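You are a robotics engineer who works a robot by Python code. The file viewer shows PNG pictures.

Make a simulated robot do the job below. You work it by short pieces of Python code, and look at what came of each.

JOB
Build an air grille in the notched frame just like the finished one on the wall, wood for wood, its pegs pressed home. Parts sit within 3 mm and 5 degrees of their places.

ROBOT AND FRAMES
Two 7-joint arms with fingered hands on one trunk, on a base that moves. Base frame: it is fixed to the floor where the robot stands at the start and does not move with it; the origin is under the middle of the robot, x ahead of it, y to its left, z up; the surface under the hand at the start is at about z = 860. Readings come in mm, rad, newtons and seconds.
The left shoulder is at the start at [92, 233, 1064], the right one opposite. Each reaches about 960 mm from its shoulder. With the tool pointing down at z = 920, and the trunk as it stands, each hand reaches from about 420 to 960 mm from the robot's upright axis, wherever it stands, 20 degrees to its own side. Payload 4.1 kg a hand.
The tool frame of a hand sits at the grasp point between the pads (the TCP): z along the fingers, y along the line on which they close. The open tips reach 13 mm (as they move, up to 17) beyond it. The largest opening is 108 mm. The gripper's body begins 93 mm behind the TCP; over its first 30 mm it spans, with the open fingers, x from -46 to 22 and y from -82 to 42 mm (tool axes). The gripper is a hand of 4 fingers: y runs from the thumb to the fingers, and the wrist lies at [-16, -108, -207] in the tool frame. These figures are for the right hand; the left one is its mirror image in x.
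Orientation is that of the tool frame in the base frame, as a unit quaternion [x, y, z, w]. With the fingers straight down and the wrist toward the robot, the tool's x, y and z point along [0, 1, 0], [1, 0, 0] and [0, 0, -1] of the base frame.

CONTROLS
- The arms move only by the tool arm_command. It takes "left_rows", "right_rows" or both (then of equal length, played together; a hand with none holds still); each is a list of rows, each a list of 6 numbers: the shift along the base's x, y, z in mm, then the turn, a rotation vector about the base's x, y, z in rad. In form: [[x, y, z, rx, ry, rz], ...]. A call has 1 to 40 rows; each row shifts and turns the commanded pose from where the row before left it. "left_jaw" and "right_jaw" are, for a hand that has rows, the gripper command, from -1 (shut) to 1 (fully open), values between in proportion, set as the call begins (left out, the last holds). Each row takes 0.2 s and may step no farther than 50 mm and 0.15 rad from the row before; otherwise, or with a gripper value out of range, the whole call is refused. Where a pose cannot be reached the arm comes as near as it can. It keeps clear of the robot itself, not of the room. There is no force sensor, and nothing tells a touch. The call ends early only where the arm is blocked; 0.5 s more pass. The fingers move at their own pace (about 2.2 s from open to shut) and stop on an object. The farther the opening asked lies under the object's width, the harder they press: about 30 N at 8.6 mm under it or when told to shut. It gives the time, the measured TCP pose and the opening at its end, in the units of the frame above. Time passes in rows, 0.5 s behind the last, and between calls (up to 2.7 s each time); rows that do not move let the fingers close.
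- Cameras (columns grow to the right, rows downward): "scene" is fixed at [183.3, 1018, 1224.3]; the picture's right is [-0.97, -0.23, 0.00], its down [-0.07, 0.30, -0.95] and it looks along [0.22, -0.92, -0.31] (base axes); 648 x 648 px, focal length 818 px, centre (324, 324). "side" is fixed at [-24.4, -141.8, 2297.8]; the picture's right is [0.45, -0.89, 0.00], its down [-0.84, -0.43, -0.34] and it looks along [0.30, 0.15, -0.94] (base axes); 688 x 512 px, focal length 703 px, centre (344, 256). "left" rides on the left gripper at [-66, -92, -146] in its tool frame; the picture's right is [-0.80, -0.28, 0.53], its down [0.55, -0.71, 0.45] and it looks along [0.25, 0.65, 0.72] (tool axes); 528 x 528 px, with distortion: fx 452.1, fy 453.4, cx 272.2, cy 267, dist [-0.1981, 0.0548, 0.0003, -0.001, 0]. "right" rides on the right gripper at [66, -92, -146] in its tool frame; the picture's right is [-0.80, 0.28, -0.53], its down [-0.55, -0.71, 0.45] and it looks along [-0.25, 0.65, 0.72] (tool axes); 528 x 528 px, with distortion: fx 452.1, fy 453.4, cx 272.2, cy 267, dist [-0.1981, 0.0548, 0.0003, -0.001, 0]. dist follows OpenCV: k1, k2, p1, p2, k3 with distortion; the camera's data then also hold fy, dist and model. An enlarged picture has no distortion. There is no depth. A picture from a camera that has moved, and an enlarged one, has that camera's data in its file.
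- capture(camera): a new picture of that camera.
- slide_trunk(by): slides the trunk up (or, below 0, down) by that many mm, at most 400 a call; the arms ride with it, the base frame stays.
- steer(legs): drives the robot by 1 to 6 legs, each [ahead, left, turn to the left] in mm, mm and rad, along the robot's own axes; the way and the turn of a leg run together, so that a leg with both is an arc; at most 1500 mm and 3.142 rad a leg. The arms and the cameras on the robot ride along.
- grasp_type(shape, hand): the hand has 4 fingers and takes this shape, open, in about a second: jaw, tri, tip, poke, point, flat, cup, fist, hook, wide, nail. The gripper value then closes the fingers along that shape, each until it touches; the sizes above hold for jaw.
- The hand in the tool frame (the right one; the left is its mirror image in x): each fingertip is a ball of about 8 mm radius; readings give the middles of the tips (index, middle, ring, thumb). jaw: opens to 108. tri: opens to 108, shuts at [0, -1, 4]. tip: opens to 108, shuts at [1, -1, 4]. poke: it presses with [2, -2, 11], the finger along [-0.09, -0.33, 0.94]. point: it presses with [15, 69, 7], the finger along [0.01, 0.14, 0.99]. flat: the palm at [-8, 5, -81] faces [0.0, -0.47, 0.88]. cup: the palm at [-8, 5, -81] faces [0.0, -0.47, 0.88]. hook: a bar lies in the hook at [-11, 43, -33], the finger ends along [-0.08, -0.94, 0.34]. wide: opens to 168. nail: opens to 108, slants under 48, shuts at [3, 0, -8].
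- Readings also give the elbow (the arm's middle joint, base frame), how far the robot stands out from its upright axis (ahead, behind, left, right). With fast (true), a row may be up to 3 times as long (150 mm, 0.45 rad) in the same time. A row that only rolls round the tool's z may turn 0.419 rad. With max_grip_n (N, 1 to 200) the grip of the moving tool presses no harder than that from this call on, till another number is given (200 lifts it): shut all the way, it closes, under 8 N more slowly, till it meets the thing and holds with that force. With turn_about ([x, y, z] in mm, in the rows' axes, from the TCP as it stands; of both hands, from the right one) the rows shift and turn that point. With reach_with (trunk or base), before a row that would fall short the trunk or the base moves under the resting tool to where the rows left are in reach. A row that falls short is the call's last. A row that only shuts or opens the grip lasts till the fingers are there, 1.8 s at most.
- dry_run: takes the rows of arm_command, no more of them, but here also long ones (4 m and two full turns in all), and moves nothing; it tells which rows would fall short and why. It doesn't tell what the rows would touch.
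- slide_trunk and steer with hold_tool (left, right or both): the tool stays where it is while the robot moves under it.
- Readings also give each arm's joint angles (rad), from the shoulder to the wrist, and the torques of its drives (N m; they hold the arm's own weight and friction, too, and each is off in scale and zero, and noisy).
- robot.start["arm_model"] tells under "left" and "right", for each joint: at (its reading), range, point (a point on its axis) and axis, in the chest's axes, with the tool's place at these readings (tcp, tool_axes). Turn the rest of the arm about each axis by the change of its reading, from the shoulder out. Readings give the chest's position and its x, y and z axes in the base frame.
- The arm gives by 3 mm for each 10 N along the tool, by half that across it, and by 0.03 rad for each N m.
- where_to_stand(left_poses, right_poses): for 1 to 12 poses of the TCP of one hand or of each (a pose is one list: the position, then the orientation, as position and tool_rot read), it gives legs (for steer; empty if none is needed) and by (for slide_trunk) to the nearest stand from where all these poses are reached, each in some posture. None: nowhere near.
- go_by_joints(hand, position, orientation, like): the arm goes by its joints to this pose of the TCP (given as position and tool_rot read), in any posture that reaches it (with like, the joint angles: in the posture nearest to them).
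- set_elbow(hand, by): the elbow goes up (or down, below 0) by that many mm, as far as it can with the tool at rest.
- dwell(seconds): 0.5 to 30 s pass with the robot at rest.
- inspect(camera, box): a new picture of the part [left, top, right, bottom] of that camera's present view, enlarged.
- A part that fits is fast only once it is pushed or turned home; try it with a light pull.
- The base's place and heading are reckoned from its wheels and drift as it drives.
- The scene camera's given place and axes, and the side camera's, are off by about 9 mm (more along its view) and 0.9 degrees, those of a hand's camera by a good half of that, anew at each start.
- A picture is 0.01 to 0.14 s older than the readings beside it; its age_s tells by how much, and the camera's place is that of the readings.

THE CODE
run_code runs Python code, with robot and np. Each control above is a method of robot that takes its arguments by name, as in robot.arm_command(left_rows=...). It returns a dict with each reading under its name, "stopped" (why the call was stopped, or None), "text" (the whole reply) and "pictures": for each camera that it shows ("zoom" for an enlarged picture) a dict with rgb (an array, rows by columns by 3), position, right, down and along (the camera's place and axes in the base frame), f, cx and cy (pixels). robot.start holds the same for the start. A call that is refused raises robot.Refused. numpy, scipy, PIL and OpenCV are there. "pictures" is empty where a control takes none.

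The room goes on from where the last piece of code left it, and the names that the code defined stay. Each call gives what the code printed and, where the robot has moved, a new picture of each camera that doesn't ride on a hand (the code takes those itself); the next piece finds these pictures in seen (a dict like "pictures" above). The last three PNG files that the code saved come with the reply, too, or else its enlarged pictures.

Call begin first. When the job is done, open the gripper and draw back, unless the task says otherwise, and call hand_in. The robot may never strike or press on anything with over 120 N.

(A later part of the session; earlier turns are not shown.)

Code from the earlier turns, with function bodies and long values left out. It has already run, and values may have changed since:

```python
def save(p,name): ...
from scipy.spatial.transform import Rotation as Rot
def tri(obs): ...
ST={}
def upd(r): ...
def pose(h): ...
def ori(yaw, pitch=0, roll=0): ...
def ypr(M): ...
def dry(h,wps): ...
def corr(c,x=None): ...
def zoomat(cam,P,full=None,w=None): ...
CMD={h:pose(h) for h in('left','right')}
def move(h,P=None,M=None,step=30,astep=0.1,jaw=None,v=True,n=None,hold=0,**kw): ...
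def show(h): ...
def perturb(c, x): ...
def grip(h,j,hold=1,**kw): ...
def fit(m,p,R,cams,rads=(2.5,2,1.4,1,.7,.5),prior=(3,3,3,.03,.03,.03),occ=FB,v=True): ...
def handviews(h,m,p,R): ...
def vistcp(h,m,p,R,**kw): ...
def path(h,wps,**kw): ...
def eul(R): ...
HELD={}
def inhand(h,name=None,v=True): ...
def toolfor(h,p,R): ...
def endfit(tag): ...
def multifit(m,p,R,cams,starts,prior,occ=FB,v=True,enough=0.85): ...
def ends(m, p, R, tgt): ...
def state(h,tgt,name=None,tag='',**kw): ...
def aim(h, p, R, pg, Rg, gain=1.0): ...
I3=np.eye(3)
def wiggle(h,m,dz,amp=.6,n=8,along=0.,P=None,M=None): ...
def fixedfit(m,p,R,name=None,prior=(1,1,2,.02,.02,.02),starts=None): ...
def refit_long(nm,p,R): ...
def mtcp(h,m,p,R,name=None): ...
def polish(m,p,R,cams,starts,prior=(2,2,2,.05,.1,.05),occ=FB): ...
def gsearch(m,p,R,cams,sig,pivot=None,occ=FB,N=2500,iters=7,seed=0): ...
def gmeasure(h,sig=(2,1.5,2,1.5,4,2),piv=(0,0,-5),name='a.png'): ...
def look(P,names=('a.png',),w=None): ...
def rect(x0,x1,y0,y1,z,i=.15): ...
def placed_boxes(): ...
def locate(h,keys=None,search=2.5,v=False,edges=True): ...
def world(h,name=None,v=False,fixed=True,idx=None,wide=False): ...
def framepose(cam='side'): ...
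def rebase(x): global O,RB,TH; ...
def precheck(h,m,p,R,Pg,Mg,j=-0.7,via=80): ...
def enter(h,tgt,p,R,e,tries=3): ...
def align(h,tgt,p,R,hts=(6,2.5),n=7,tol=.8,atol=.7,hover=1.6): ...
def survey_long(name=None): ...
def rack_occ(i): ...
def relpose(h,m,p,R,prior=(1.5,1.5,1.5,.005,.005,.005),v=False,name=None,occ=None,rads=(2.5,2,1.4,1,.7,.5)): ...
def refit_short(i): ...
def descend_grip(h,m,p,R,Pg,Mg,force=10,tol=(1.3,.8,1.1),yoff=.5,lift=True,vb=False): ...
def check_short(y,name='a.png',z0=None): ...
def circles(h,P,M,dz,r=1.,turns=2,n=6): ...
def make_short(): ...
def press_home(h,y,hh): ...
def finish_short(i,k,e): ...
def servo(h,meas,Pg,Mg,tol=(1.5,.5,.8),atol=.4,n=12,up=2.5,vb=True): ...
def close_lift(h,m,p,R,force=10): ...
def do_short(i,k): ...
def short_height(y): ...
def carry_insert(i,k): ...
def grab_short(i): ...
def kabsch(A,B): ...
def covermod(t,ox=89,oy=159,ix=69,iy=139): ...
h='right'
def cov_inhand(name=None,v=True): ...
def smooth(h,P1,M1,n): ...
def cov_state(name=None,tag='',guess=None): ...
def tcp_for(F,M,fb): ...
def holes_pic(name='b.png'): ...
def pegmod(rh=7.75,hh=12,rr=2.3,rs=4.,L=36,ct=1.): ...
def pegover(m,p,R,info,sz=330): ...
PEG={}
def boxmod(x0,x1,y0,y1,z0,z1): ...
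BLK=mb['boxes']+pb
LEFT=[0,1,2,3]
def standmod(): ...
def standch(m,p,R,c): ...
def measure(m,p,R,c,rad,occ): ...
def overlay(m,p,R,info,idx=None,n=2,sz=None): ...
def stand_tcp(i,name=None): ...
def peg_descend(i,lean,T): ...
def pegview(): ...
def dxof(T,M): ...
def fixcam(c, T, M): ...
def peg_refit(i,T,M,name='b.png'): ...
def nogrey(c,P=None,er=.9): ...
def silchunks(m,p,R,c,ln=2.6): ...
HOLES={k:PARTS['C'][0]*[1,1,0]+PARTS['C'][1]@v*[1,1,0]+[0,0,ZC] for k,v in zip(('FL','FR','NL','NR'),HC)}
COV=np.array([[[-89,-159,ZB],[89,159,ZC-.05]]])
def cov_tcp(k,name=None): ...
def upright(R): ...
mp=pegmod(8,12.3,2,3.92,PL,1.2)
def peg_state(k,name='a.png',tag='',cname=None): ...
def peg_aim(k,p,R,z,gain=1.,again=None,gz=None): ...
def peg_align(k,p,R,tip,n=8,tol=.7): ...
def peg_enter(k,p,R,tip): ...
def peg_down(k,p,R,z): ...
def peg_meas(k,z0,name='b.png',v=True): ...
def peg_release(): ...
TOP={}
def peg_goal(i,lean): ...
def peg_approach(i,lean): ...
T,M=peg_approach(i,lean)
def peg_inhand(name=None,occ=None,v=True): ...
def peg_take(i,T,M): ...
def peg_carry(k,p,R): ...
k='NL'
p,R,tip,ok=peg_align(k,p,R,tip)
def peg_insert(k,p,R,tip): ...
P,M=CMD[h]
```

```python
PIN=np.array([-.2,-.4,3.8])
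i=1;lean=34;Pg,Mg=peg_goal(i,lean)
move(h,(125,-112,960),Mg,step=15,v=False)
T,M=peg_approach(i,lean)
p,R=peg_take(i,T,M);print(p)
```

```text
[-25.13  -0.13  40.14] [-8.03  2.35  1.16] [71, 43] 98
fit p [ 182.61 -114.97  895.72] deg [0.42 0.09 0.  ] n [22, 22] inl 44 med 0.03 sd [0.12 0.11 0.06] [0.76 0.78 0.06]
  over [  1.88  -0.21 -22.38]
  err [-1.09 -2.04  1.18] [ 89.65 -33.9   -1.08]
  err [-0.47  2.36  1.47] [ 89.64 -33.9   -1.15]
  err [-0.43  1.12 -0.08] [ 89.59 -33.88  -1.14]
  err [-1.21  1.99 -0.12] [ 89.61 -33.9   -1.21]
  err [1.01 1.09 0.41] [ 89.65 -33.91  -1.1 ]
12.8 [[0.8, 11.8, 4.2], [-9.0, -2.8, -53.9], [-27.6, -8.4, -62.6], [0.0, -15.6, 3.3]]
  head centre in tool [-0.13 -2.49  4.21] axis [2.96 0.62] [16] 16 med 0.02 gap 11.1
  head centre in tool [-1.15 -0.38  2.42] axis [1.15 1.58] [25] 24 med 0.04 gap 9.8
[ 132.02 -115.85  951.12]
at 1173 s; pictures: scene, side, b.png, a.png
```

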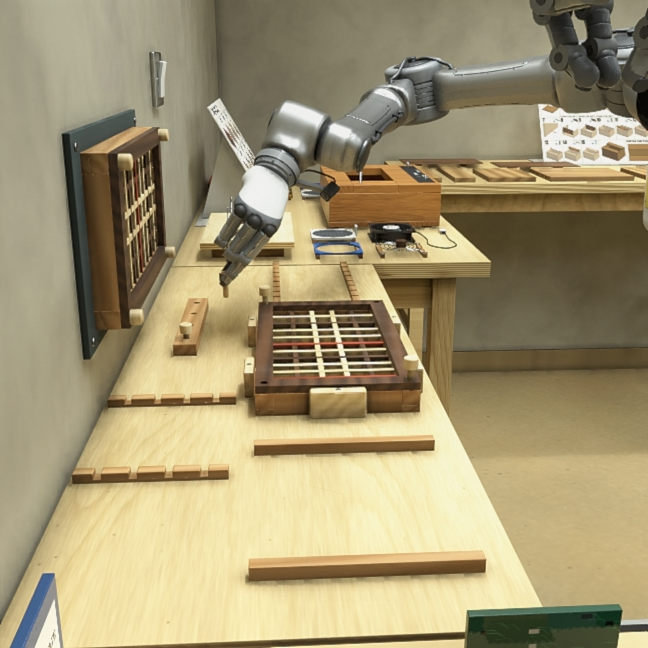

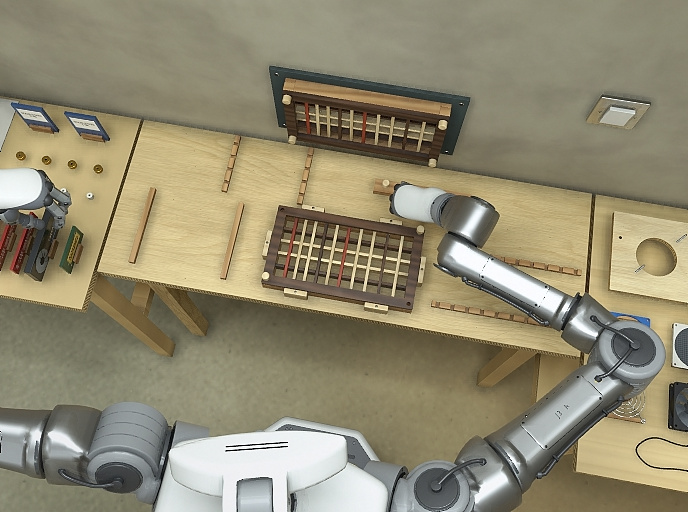

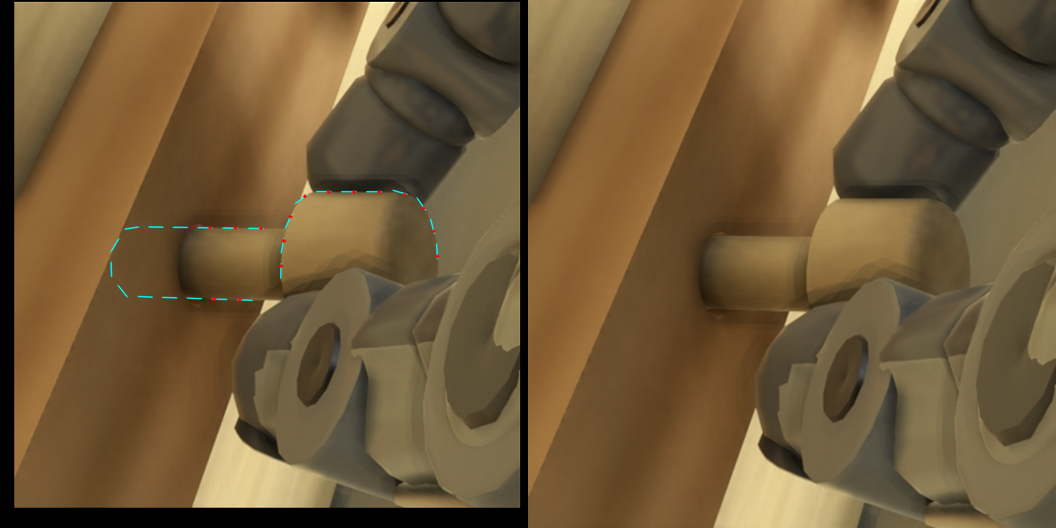

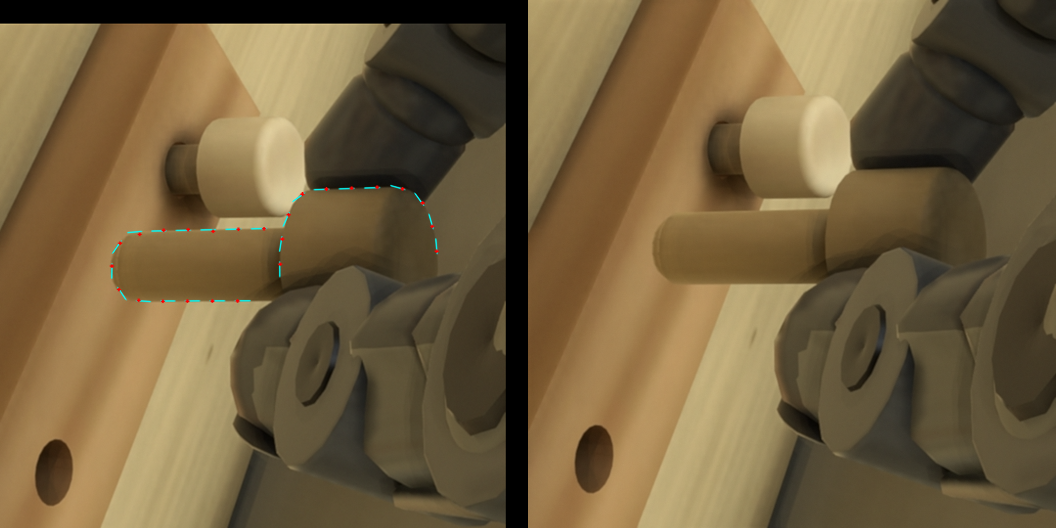

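```python
k='NR';P,M=CMD[h];path(h,smooth(h,P+[-5,10,15],M,5));p,R,tip=peg_carry(k,p,R);show(h)
assert np.hypot(*tip[:2])<9
p,R,tip,ok=peg_align(k,p,R,tip);assert ok
peg_insert(k,p,R,tip)
P,M=CMD[h];move(h,(P[0],P[1]+20,985),M,step=12,v=False);move(h,(115,-60,975),ori(90,-33,-1),step=20)
TOP[k]=peg_meas(k,26)
```

```text
tip [ 3.5  -1.11 17.08] axis [-0.3  0.1] head in tool [-1.06  0.09  4.38] [24, 28] 49 med 0.09 cov 192 gap 10.1 cmd [ -85.6 -147.   943.3]
right P [ -79.9 -149.5  943.5] err [ 5.7 -2.5  0.2] ypr [ 88.76 -34.88  -2.51] gap 10.1 q [ 1.34  1.41 -1.96  2.49 -0.06 -0.42  0.58] elb [-282. -557. 1258.]
 tip [0.32 0.44 5.97] axis [-0.19 -0.11] head in tool [-1.11 -0.58  5.06] [25, 28] 49 med 0.06 cov 193 gap 10.0 cmd [ -88.3 -146.2  932.3]
 tip [-1.04 -0.62  2.87] axis [ 0.26 -0.53] head in tool [-1.6  -2.25  3.22] [25, 32] 48 med 0.11 cov 184 gap 10.0 cmd [ -88.5 -146.5  929.5]
 tip [0.03 0.   2.08] axis [ 0.45 -0.25] head in tool [-1.93 -1.28  4.14] [25, 31] 50 med 0.09 cov 198 gap 10.0 cmd [ -88. -146.  929.]
enter tip [ 0.89 -0.01 -2.57] axis [-0.01  0.13] head in tool [-1.66 -0.1   4.42] [20, 24] 41 med 0.09 cov 197 gap 10.6 cmd [ -88.  -146.   924.4]
down tip [-0.16 -0.09 -5.91] axis [1.52 1.  ] head in tool [-0.02 -0.36  4.33] [14, 21] 27 med 0.12 cov 201 gap 10.1 cmd [ -88.5 -146.   919.5]
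down tip [  0.08  -0.06 -11.92] axis [-0.72 -0.48] head in tool [ 0.02 -1.45  3.64] [14, 20] 31 med 0.10 cov 201 gap 10.8 cmd [ -88.8 -146.2  912.9]
right P [ -82.5 -147.4  914. ] err [ 6.3 -1.2  1.1] ypr [ 89.24 -34.32  -1.71] gap 10.8 q [ 1.25  1.37 -1.93  2.45 -0.12 -0.44  0.59] elb [-273. -555. 1233.]
right P [119.4 -61.5 975.7] err [ 4.4 -1.5  0.7] ypr [ 89.87 -33.05  -1.1 ] gap 23.6 q [ 1.77  0.95 -2.14  1.81 -0.16 -0.02  1.17] elb [-150. -416. 1329.]
NR top [ 0.34 -0.65 23.9 ] axis [-0.31 -0.56] [24, 20] 37 med 0.12
at 1198 s; pictures: scene, side, a.png, b.png
```

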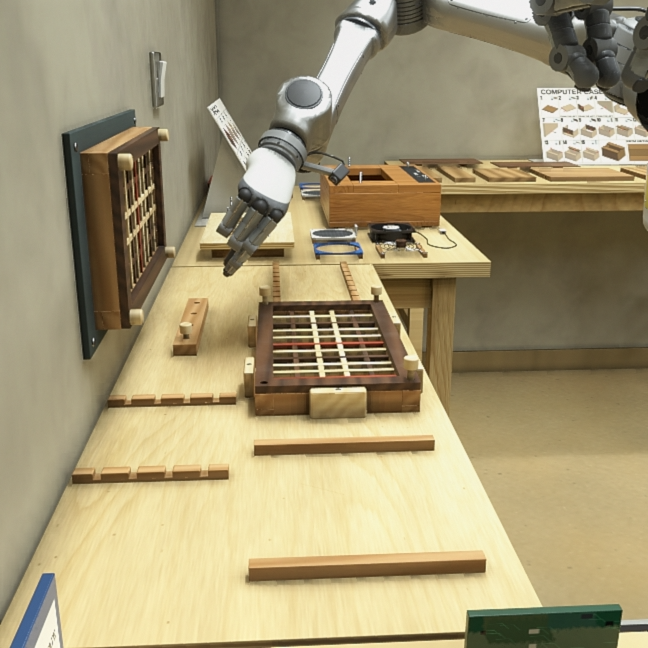

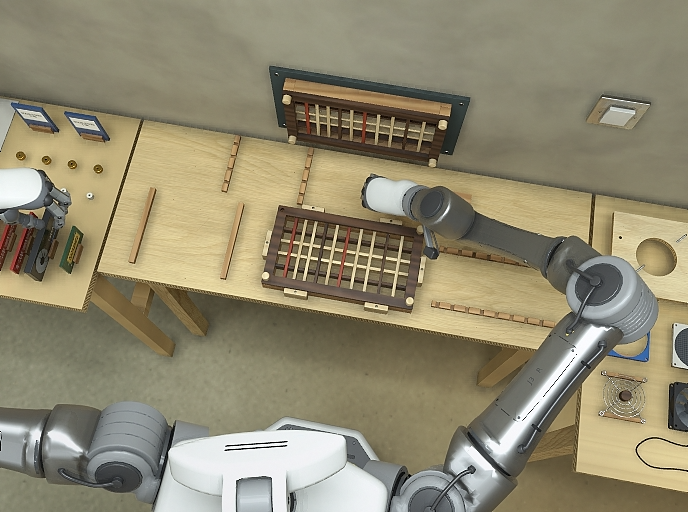

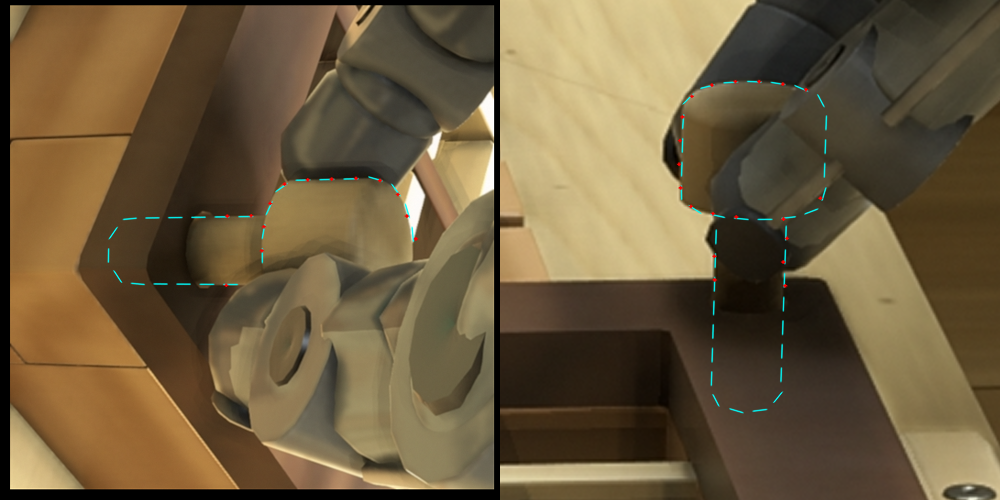

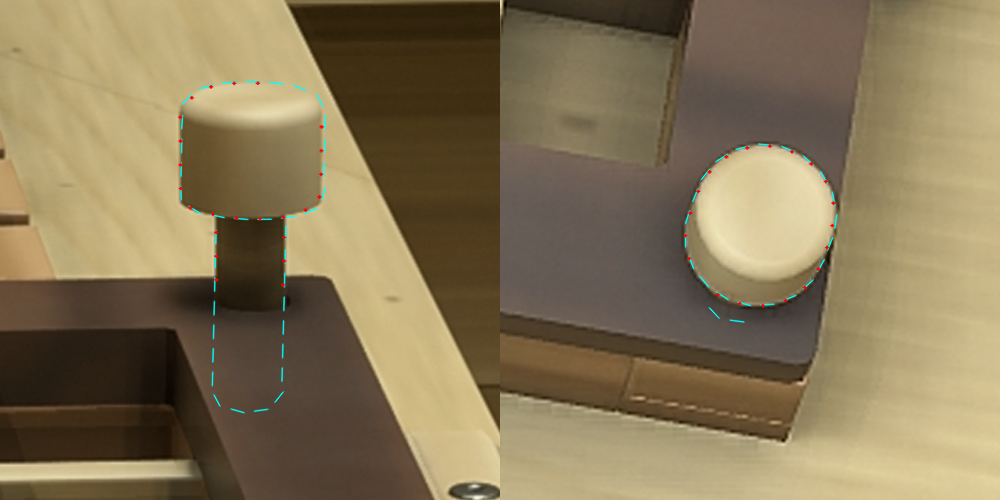

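```python
i=0;lean=34;Pg,Mg=peg_goal(i,lean)
print(dry(h,[(Pg+[-35,0,40],Mg),(Pg,Mg),((120,-50,970),Mg),((79,149,950),Mg),((79,149,912),Mg)]))
T,M=peg_approach(i,lean);show(h)
p,R=peg_take(i,T,M);print(p)
```

```text
every row is in reach
right fingertips at the last pose, as now bent (base frame): [[437.0, 262.0, 908.0], [422.0, 231.0, 959.0], [433.0, 229.0, 976.0], [450.0, 222.0, 909.0]]
[-27.98   1.52  41.13] [-5.18  0.7   0.17] [48, 39] 66
fit p [182.61 -60.13 895.6 ] deg [ 0.81 -0.33 -0.  ] n [23, 22] inl 44 med 0.09 sd [0.12 0.12 0.06] [0.8  0.73 0.06]
  over [  0.18  -2.93 -21.37]
  over [ -1.35  -0.64 -20.89]
  err [-0.63 -0.01  1.81] [ 89.71 -33.99  -1.26]
  err [-0.85  2.29  1.63] [ 89.79 -33.99  -1.19]
  err [-0.39 -0.47  0.21] [ 89.66 -33.98  -1.31]
right P [179.3 -59.8 890.9] err [ 4.1 -1.7  0.2] ypr [ 89.72 -33.8   -1.27] gap 23.6 q [ 1.51  0.82 -1.98  1.51 -0.16  0.06  1.04] elb [-120. -397. 1233.]
9.0 [[1.1, 11.4, 4.7], [-8.9, -4.3, -56.5], [-27.4, -7.5, -66.4], [0.1, -14.0, 2.7]]
Traceback (most recent call last):
  File "code139", line 4, in <module>
    p,R=peg_take(i,T,M);print(p)
        ~~~~~~~~^^^^^^^
  File "code134", line 14, in peg_take
    grip(h,-1,hold=2,max_grip_n=6);print(ST[h+'_finger_gap'],ST[h+'_fingertips']);assert ST[h+'_finger_gap']>9
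                                                                                         ^^^^^^^^^^^^^^^^^^^^^
AssertionError
at 1210 s; pictures: scene, side, b.png, a.png
```

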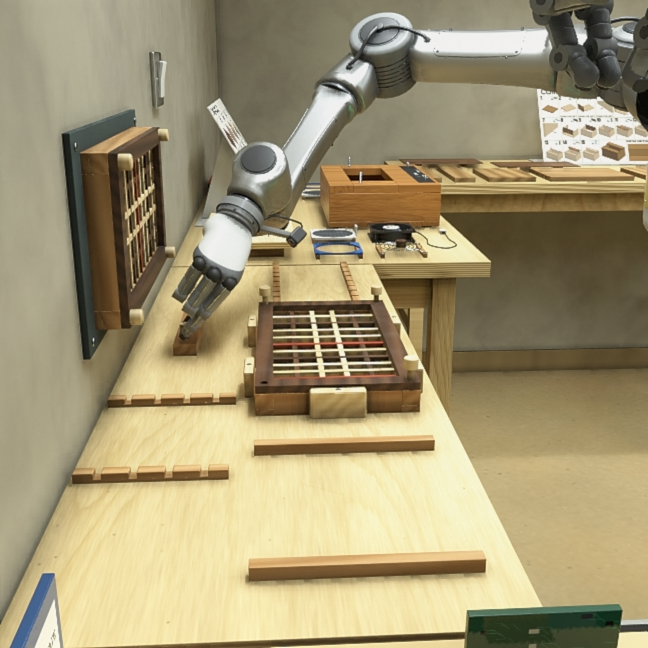

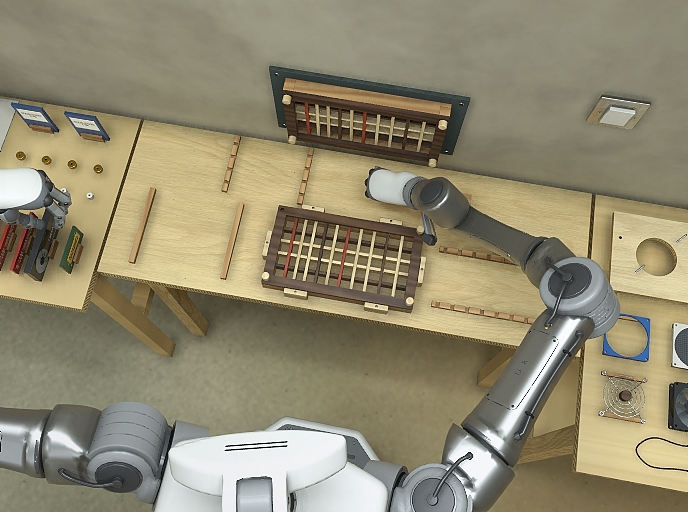

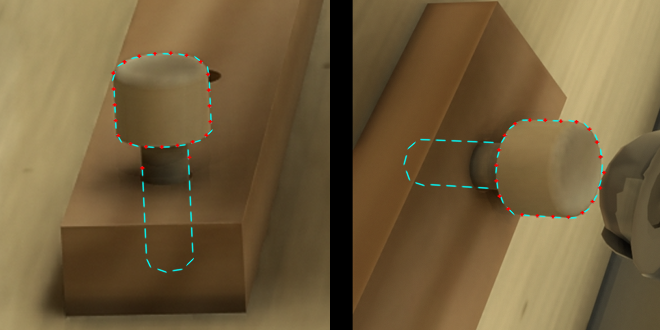

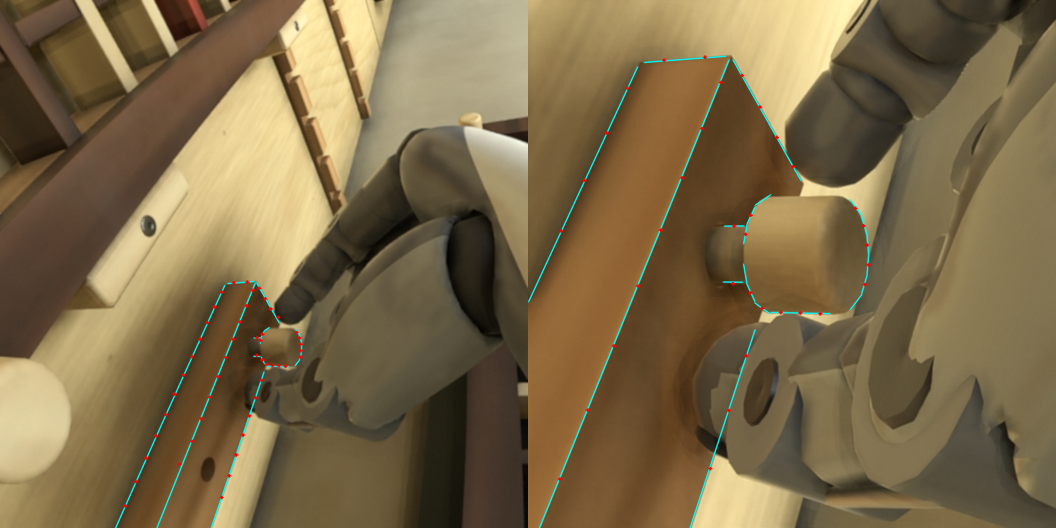

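```python
P,M=CMD[h];path(h,[(P+[0,0,8],M,6)]);p,R,info=peg_inhand('b.png',BLK);assert ST[h+'_finger_gap']>8 and info['inl']>13
path(h,[(P+[0,0,21],M,7)]);LEFT.remove(i)
P,M=CMD[h];path(h,smooth(h,P+[-50,0,34],M,9));p,R,info=peg_inhand('a.png',BLK);print(p)
```

```text
head centre in tool [-0.39 -1.31  5.22] axis [-3.69  1.43] [14] 14 med 0.07 gap 8.2
  head centre in tool [-0.32 -0.37  3.91] axis [ 0.6  -0.42] [24] 24 med 0.01 gap 8.9
[132.5  -59.9  950.53]
at 1215 s; pictures: scene, side, b.png, a.png
```

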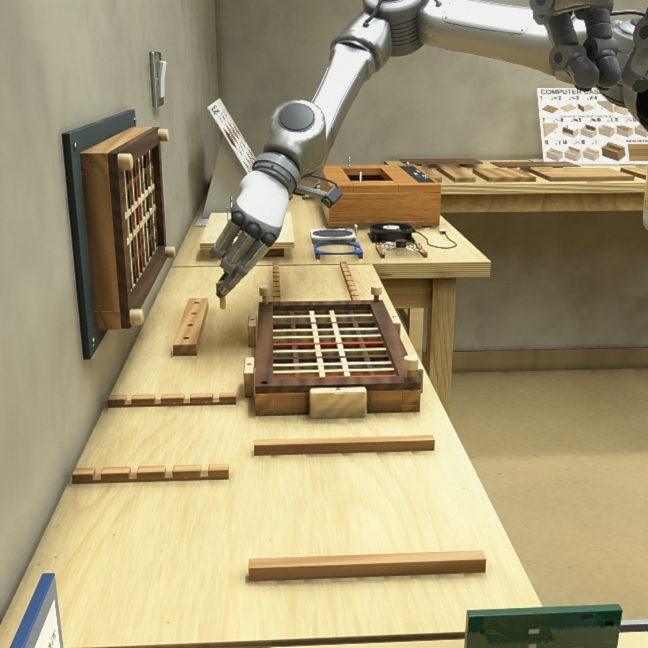

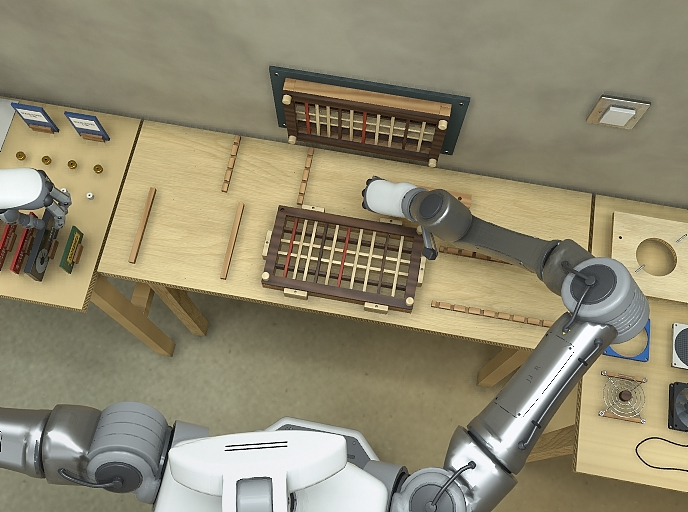

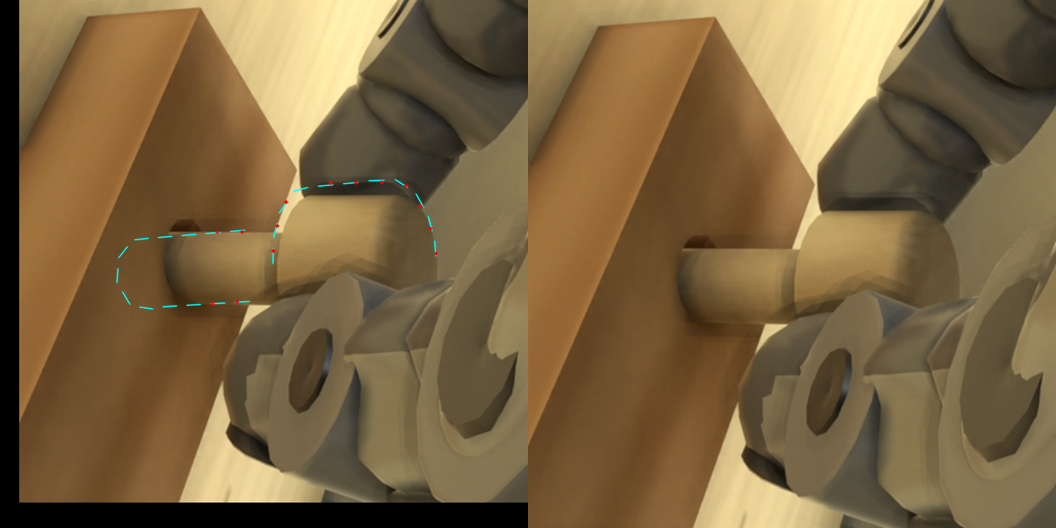

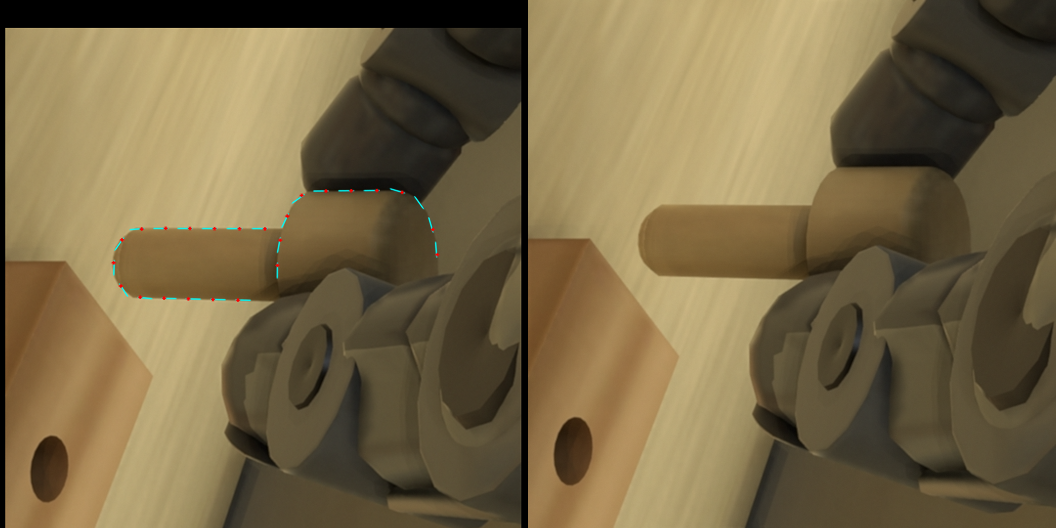

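```python
k='FL';p,R,tip=peg_carry(k,p,R);show(h)
assert np.hypot(*tip[:2])<9
p,R,tip,ok=peg_align(k,p,R,tip);assert ok
peg_insert(k,p,R,tip)
P,M=CMD[h];move(h,(30,60,990),ori(90,-20,0),step=15,v=False);move(h,(-20,-350,1030),ori(90,0,0),step=25)
for k in HOLES: TOP[k]=peg_meas(k,25)
```

```text
tip [ 2.96 -2.61 18.14] axis [-0.04  3.5 ] head in tool [-0.69  0.96  4.45] [25, 22] 39 med 0.09 cov 130 gap 7.8 cmd [ 72.4 151.4 944.1]
right P [ 79.  148.5 943.5] err [ 6.7 -2.9 -0.6] ypr [ 89.83 -34.5   -1.02] gap 7.8 q [ 1.88  0.45 -2.16  1.73 -0.01 -0.33  1.36] elb [ -97. -225. 1327.]
 tip [-0.15  0.19  6.39] axis [0.16 1.02] head in tool [-1.72  0.16  4.91] [25, 25] 48 med 0.05 cov 128 gap 7.8 cmd [ 70.  151.9 932.2]
 tip [ 0.28 -0.24  2.39] axis [0.29 0.7 ] head in tool [-0.23 -0.59  6.53] [25, 24] 45 med 0.07 cov 128 gap 7.8 cmd [ 70.1 151.3 929.1]
enter tip [-0.22 -0.01 -1.73] axis [-0.1  0.3] head in tool [ 1.14 -0.64  5.07] [20, 20] 36 med 0.04 cov 128 gap 7.8 cmd [ 70.  151.4 924.2]
down tip [-2.2  -1.51 -6.84] axis [0.39 1.75] head in tool [-0.76 -0.68  3.69] [17, 7] 23 med 0.04 cov 129 gap 8.0 cmd [ 70.1 151.3 918.4]
down tip [ -0.23  -0.53 -11.73] axis [2.16 0.39] head in tool [-1.59 -0.53  4.17] [14, 13] 22 med 0.11 cov 132 gap 7.6 cmd [ 71.1 151.6 912.8]
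right P [ 76.3 149.3 913.8] err [ 5.2 -2.3  1. ] ypr [ 87.57 -34.15  -4.78] gap 7.6 q [ 1.75  0.46 -2.1   1.71 -0.09 -0.37  1.34] elb [ -83. -242. 1280.]
right P [ -14.3 -351.3 1031.8] err [ 5.7 -1.3  1.8] ypr [89.6   0.05  0.34] gap 27.1 q [ 1.81  1.5  -2.19  1.61 -0.44  1.05  1.43] elb [-307. -548. 1345.]
FL top [ 1.28 -0.99 24.07] axis [ 1.14 -0.6 ] [26, 21] 35 med 0.11
FR top [ 0.66  0.23 25.42] axis [ 0.45 -0.3 ] [27, 21] 43 med 0.08
NL top [-0.16 -0.12 25.41] axis [-0.5  -0.67] [27, 21] 47 med 0.06
NR top [ 0.34 -0.62 23.92] axis [-0.29 -0.41] [24, 21] 38 med 0.11
at 1240 s; pictures: scene, side, a.png, b.png
```

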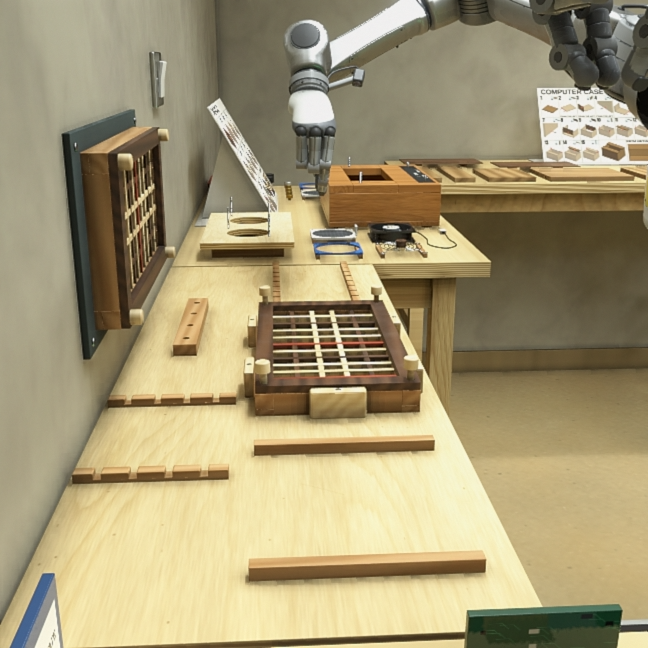

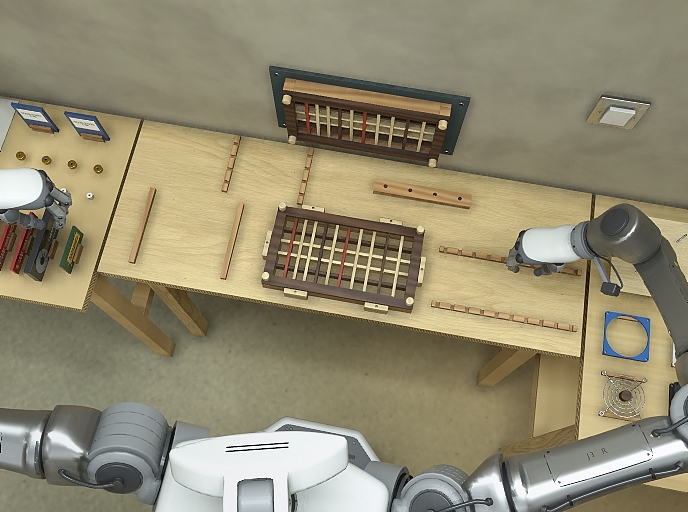

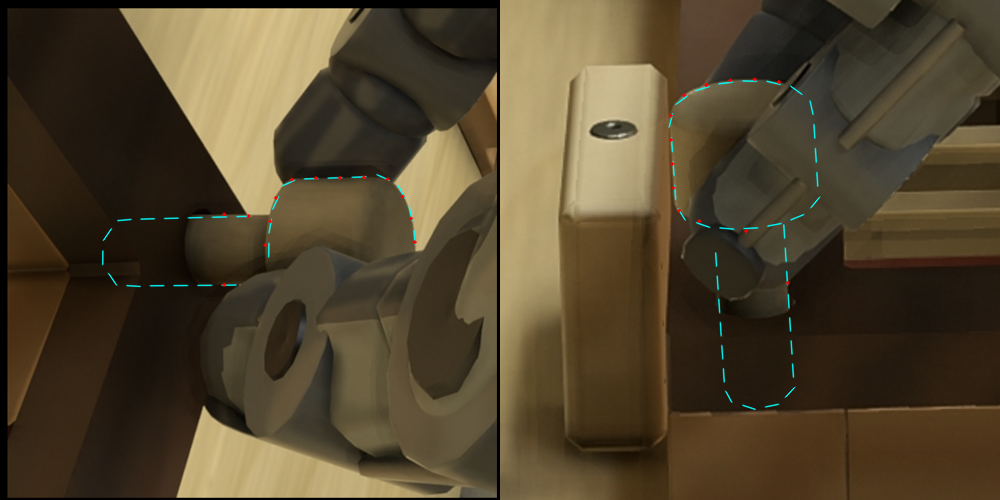

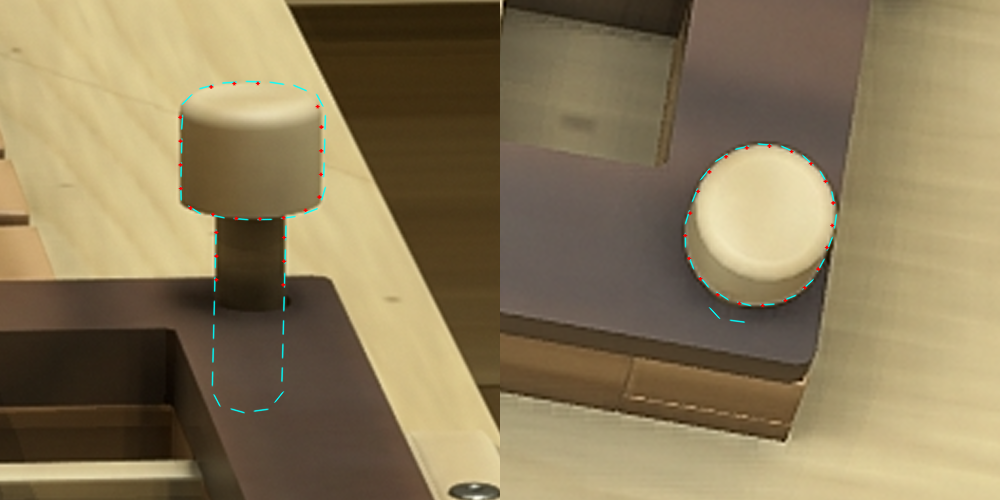

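```python
r_=robot.grasp_type(shape='poke',hand=h);upd(r_);print(ST[h+'_fingertips'],ST[h+'_finger_gap'])
fd=np.array([-.09,-.33,.94]);fd/=np.linalg.norm(fd);M0=ori(90);d=M0@fd;w=np.cross(d,[0,0,-1.]);Mp=Rot.from_rotvec(w/np.linalg.norm(w)*np.arcsin(np.linalg.norm(w))).as_matrix()@M0
print(ypr(Mp),Mp@fd)
FB_=np.array(ST[h+'_fingertips'][0])
def poke_pose(k,z,M=None): 
    M=Mp if M is None else M
    return HOLES[k]+[TOP[k][0],TOP[k][1],z+8]-M@FB_
for k in HOLES: print(k,dry(h,[(poke_pose(k,70),Mp),(poke_pose(k,0),Mp)]))
k='FR';move(h,poke_pose(k,70),Mp,step=20,v=False);move(h,poke_pose(k,42),Mp,step=8)
T,M,info=cov_tcp(k,'a.png');print(T+M@FB_-HOLES[k]-TOP[k]-[0,0,8],CMD[h][0]-T,info['inl'],ST[h+'_fingertips'])
save(np.hstack([zoomat('scene',HOLES[k]+[0,0,50],w=108)['rgb'][68:580],zoomat(h,HOLES[k]+[0,0,35],w=200)['rgb'][8:520]]),'b.png')
```

```text
[[2.2, 6.4, 5.0], [-10.4, -3.4, -44.7], [-26.7, -7.7, -57.3], [5.4, -1.5, -43.2]] 0.0
[ 90.88   5.16 -19.34] [ 0. -0. -1.]
FL every row is in reach
right fingertips at the last pose, as now bent (base frame): [[442.0, 240.0, 902.0], [466.0, 220.0, 944.0], [485.0, 218.0, 953.0], [450.0, 218.0, 944.0]]
FR every row is in reach
right fingertips at the last pose, as now bent (base frame): [[529.0, -44.0, 902.0], [552.0, -64.0, 944.0], [571.0, -66.0, 953.0], [536.0, -66.0, 944.0]]
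NL every row is in reach
right fingertips at the last pose, as now bent (base frame): [[290.0, 194.0, 902.0], [313.0, 174.0, 944.0], [332.0, 173.0, 953.0], [297.0, 172.0, 944.0]]
NR every row is in reach
right fingertips at the last pose, as now bent (base frame): [[377.0, -91.0, 902.0], [401.0, -111.0, 944.0], [420.0, -113.0, 953.0], [385.0, -113.0, 944.0]]
right P [  87.6 -160.1  947.9] err [ 5.6 -3.7  1.1] ypr [ 90.42   5.49 -19.14] gap 0.0 q [ 1.47  1.02 -1.96  1.35 -0.01  0.95  1.29] elb [-164. -460. 1242.]
[ 6.01 -3.97 17.33] [-5.97  3.98 -0.77] 222 [[2.2, -0.4, 2.8], [-9.8, -3.9, -51.5], [-26.8, -7.9, -57.9], [6.1, -3.9, -43.7]]
at 1246 s; pictures: scene, side, a.png, b.png
```

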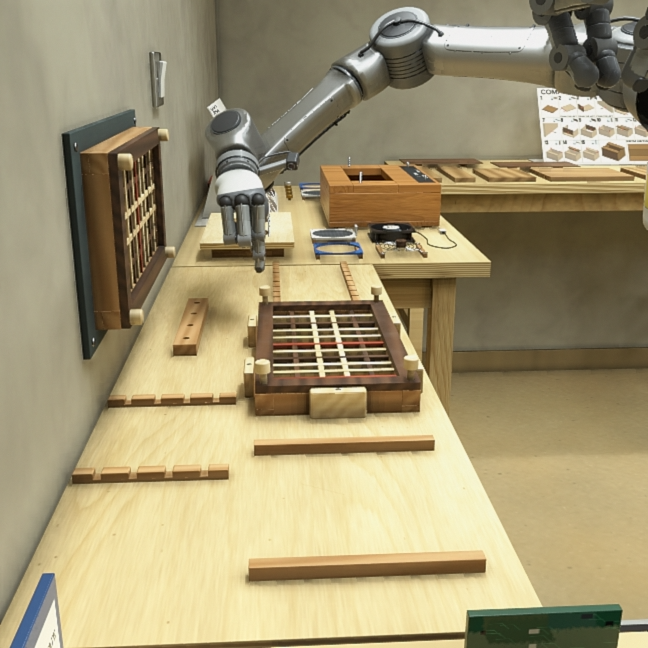

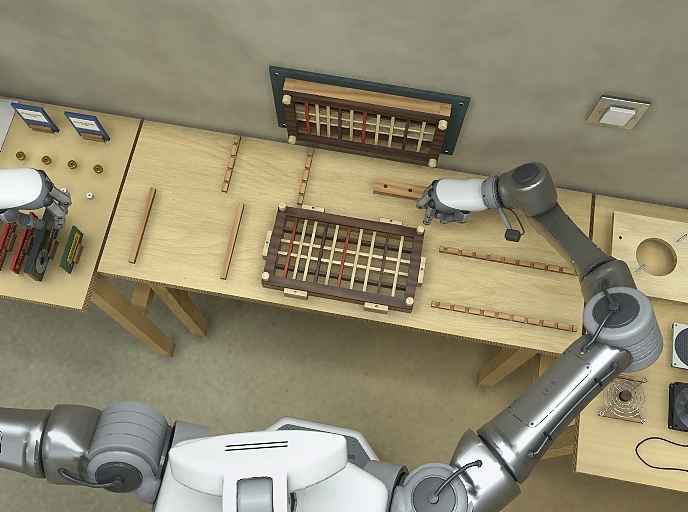

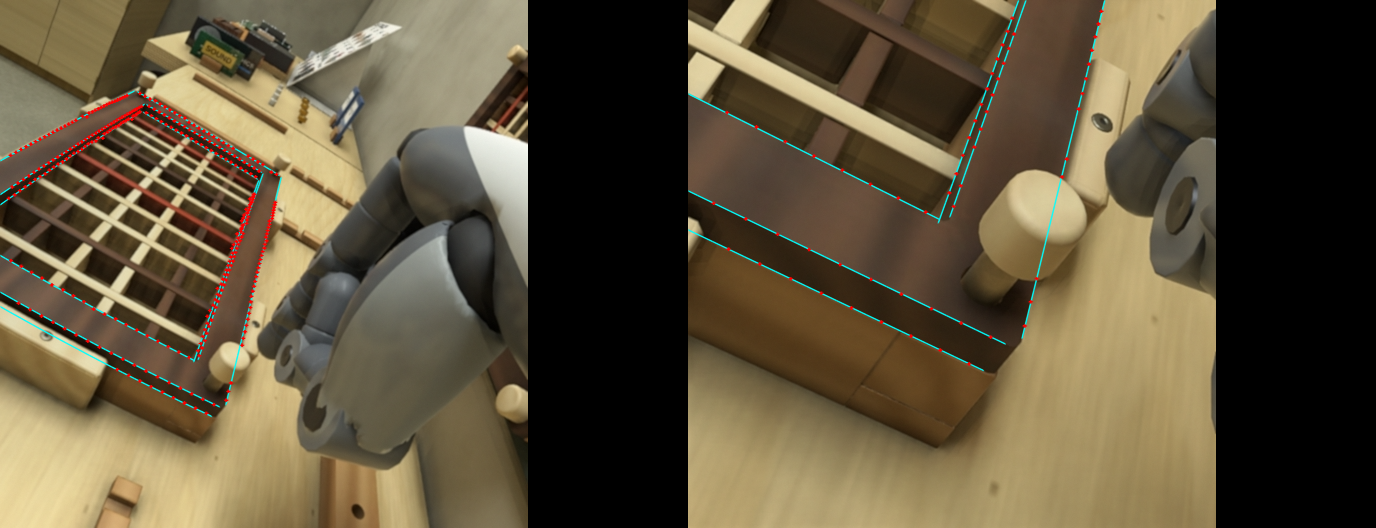

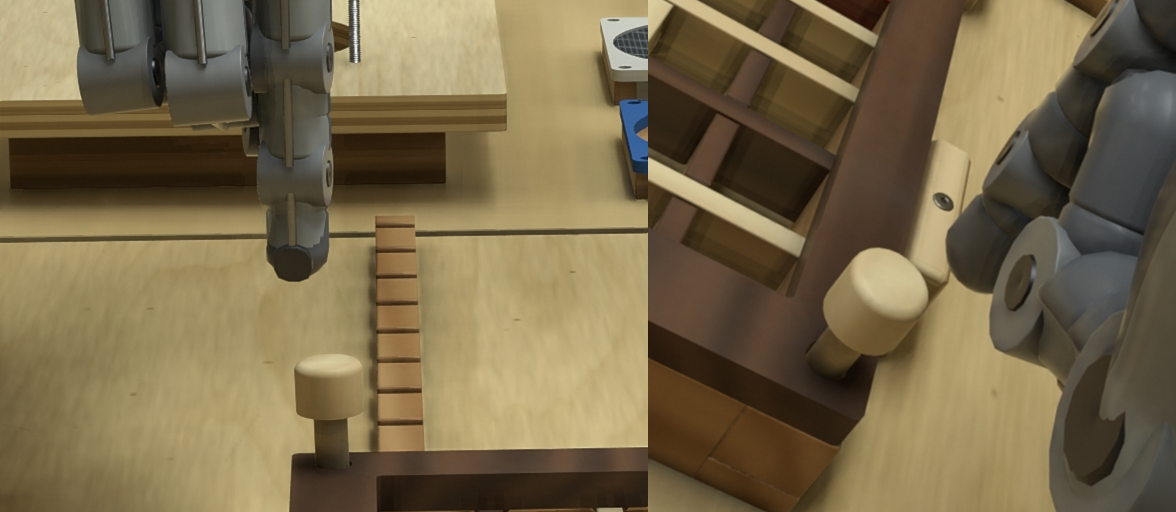

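```python
cs_=zoomat('scene',HOLES[k]+[0,0,50],w=108);ch_=fixcam(zoomat(h,HOLES[k]+[0,0,35],w=200),T,M)
Q,res=tri([(corr(cs_),298,250+68),(perturb(corr(ch_),ch_['dx']),334,256+8)]);print('ball in tool',M.T@(Q-T),res)
FB_=np.array([2.2,-.6,3.])
def poke_center(k,Mq,z=4):
    T,M,info=cov_tcp(k);bs=[CMD[h][0]-T];assert info['inl']>50
    for j in range(7):
        path(h,[(poke_pose(k,TOP[k][2]+z,Mq)+np.mean(bs,0),Mq,6 if j==0 else 3)]);T,M,info=cov_tcp(k);bs.append(CMD[h][0]-T)
        e=T+M@FB_-HOLES[k]-TOP[k]-[0,0,8];print('  ball over head',e)
        if np.hypot(*e[:2])<1.2: break
    return e,np.mean(bs,0)
e,b=poke_center(k,Mp)
save(np.hstack([zoomat('scene',HOLES[k]+[0,0,40],w=108)['rgb'][68:580],zoomat(h,HOLES[k]+[0,0,25],w=200)['rgb'][8:520]]),'b.png');print([k_ for k_ in ST if 'right' in k_])
```

```text
ball in tool [ 1.69 -1.45  3.9 ] [0.2925580291707237, 0.29255802917072404]
  ball over head [1.14 2.8  4.45]
  ball over head [ 2.11 -0.74  1.93]
  ball over head [-0.26  0.6   4.7 ]
['right_position', 'right_tool_rot', 'right_finger_gap', 'right_shape', 'right_fingertips', 'right_joint angles', 'right_joint torques', 'right_elbow', "right joints allow a turn about the tool's z of"]
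at 1250 s; pictures: scene, side, b.png
```

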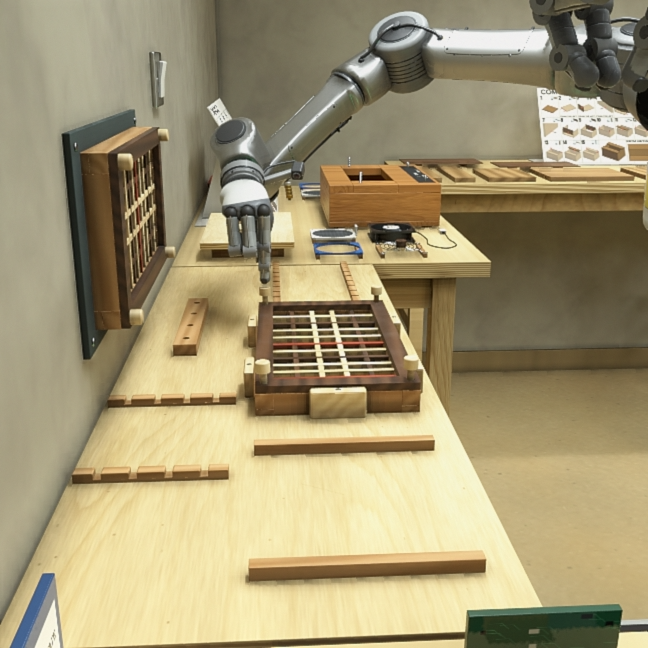

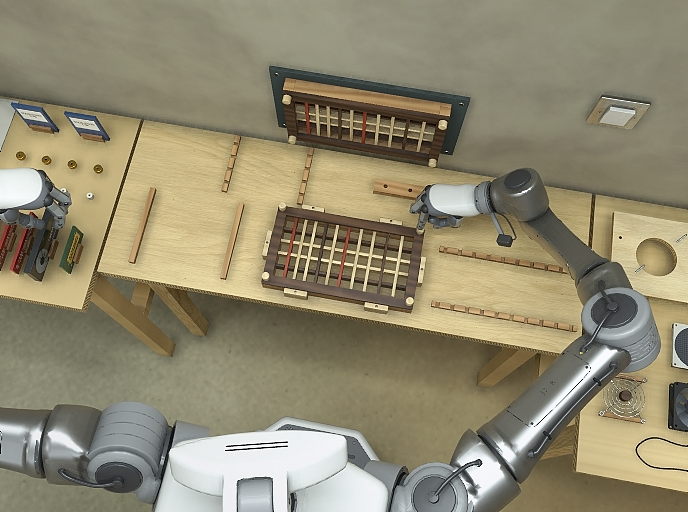

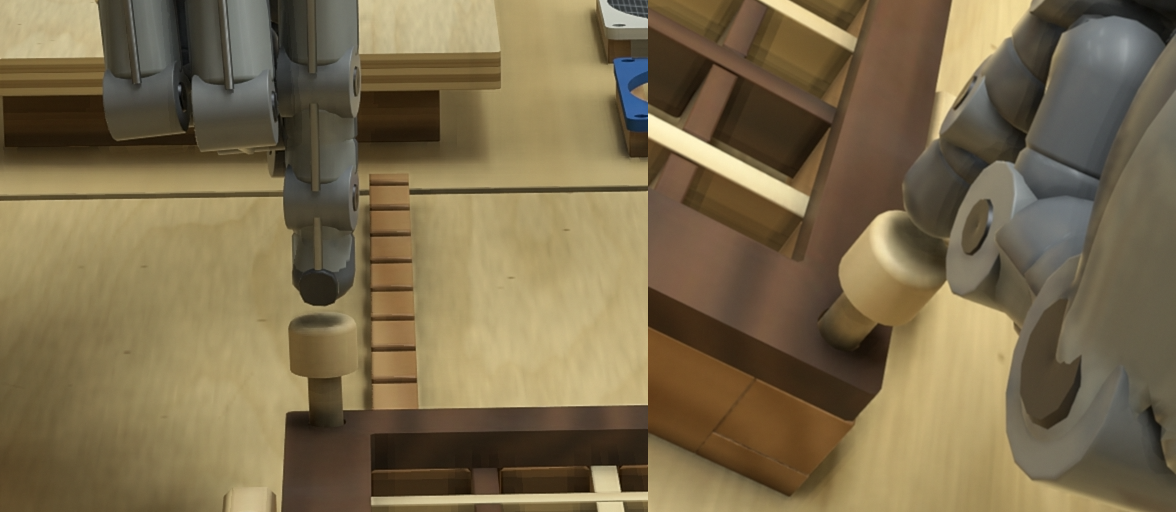

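```python
def peg_height(k,z0,name='b.png'):
    T,M,ci=cov_tcp(k);P=HOLES[k]+[TOP[k][0]*.5,TOP[k][1]*.5,z0]
    cams=[nogrey(zoomat('scene',P-[0,0,6],w=108),P,.1),fixcam(nogrey(zoomat(h,P-[0,0,6],w=120),P,.3),T,M)];best=None
    for dz in sorted(np.arange(12,27,1.3)-z0,key=abs):
        o=fit(mp,P+[0,0,dz],I3,cams,prior=(.7,.7,1.5,.02,.02,.001),occ=COV,v=False,rads=(1.4,1,.7,.5))
        if best is None or o[2]['inl']>best[2]['inl']: best=o
        if o[2]['inl']>.85*np.sum(o[2]['n']) and o[2]['inl']>28: break
    p,R,info=best
    if name: save(pegover(mp,p,R,info,500),name)
    return p-HOLES[k],T,M,info
def press_step(k,dz,z0,b,n=5):
    P,M=CMD[h];path(h,[(P+[0,0,-dz],M,n)]);t,T,M,info=peg_height(k,z0);give=(T+b-CMD[h][0])
    print('  top',t,'inl',info['inl'],'ball over head',(T+M@FB_-HOLES[k]-t-[0,0,8]).round(1),'give',give.round(1),'tip',ST[h+'_fingertips'][0],'tq',ST[h+'_joint torques'])
    return t,give
print(ST[h+'_joint torques']);t=TOP[k]
for dz in(e[2]+3,4,4):
    t,give=press_step(k,dz,t[2],b)
    if give[2]>10: break
```

```text
[20.35, 7.84, 11.31, -2.16, 1.35, 0.36, 0.21]
  top [ 0.75  0.01 25.43] inl 39 ball over head [-0.6  1.5 -0.1] give [-0.4  1.1  3.5] tip [2.1, 0.7, 4.2] tq [19.8, 8.06, 10.32, -2.99, 0.89, 0.36, 0.1]
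  top [ 0.28 -1.42 21.94] inl 32 ball over head [ 1.2  3.2 -3.4] give [0.9 1.4 0.7] tip [2.6, -0.7, 3.4] tq [19.27, 7.45, 9.3, -3.2, 0.53, 0.18, 0.1]
  top [ 0.65  0.6  20.62] inl 33 ball over head [ 0.3 -0.3 -4.7] give [ 0.3 -0.1  2. ] tip [1.7, 1.5, 4.6] tq [17.17, 7.81, 7.72, -2.22, -0.33, -0.14, -0.08]
at 1254 s; pictures: scene, side, b.png
```

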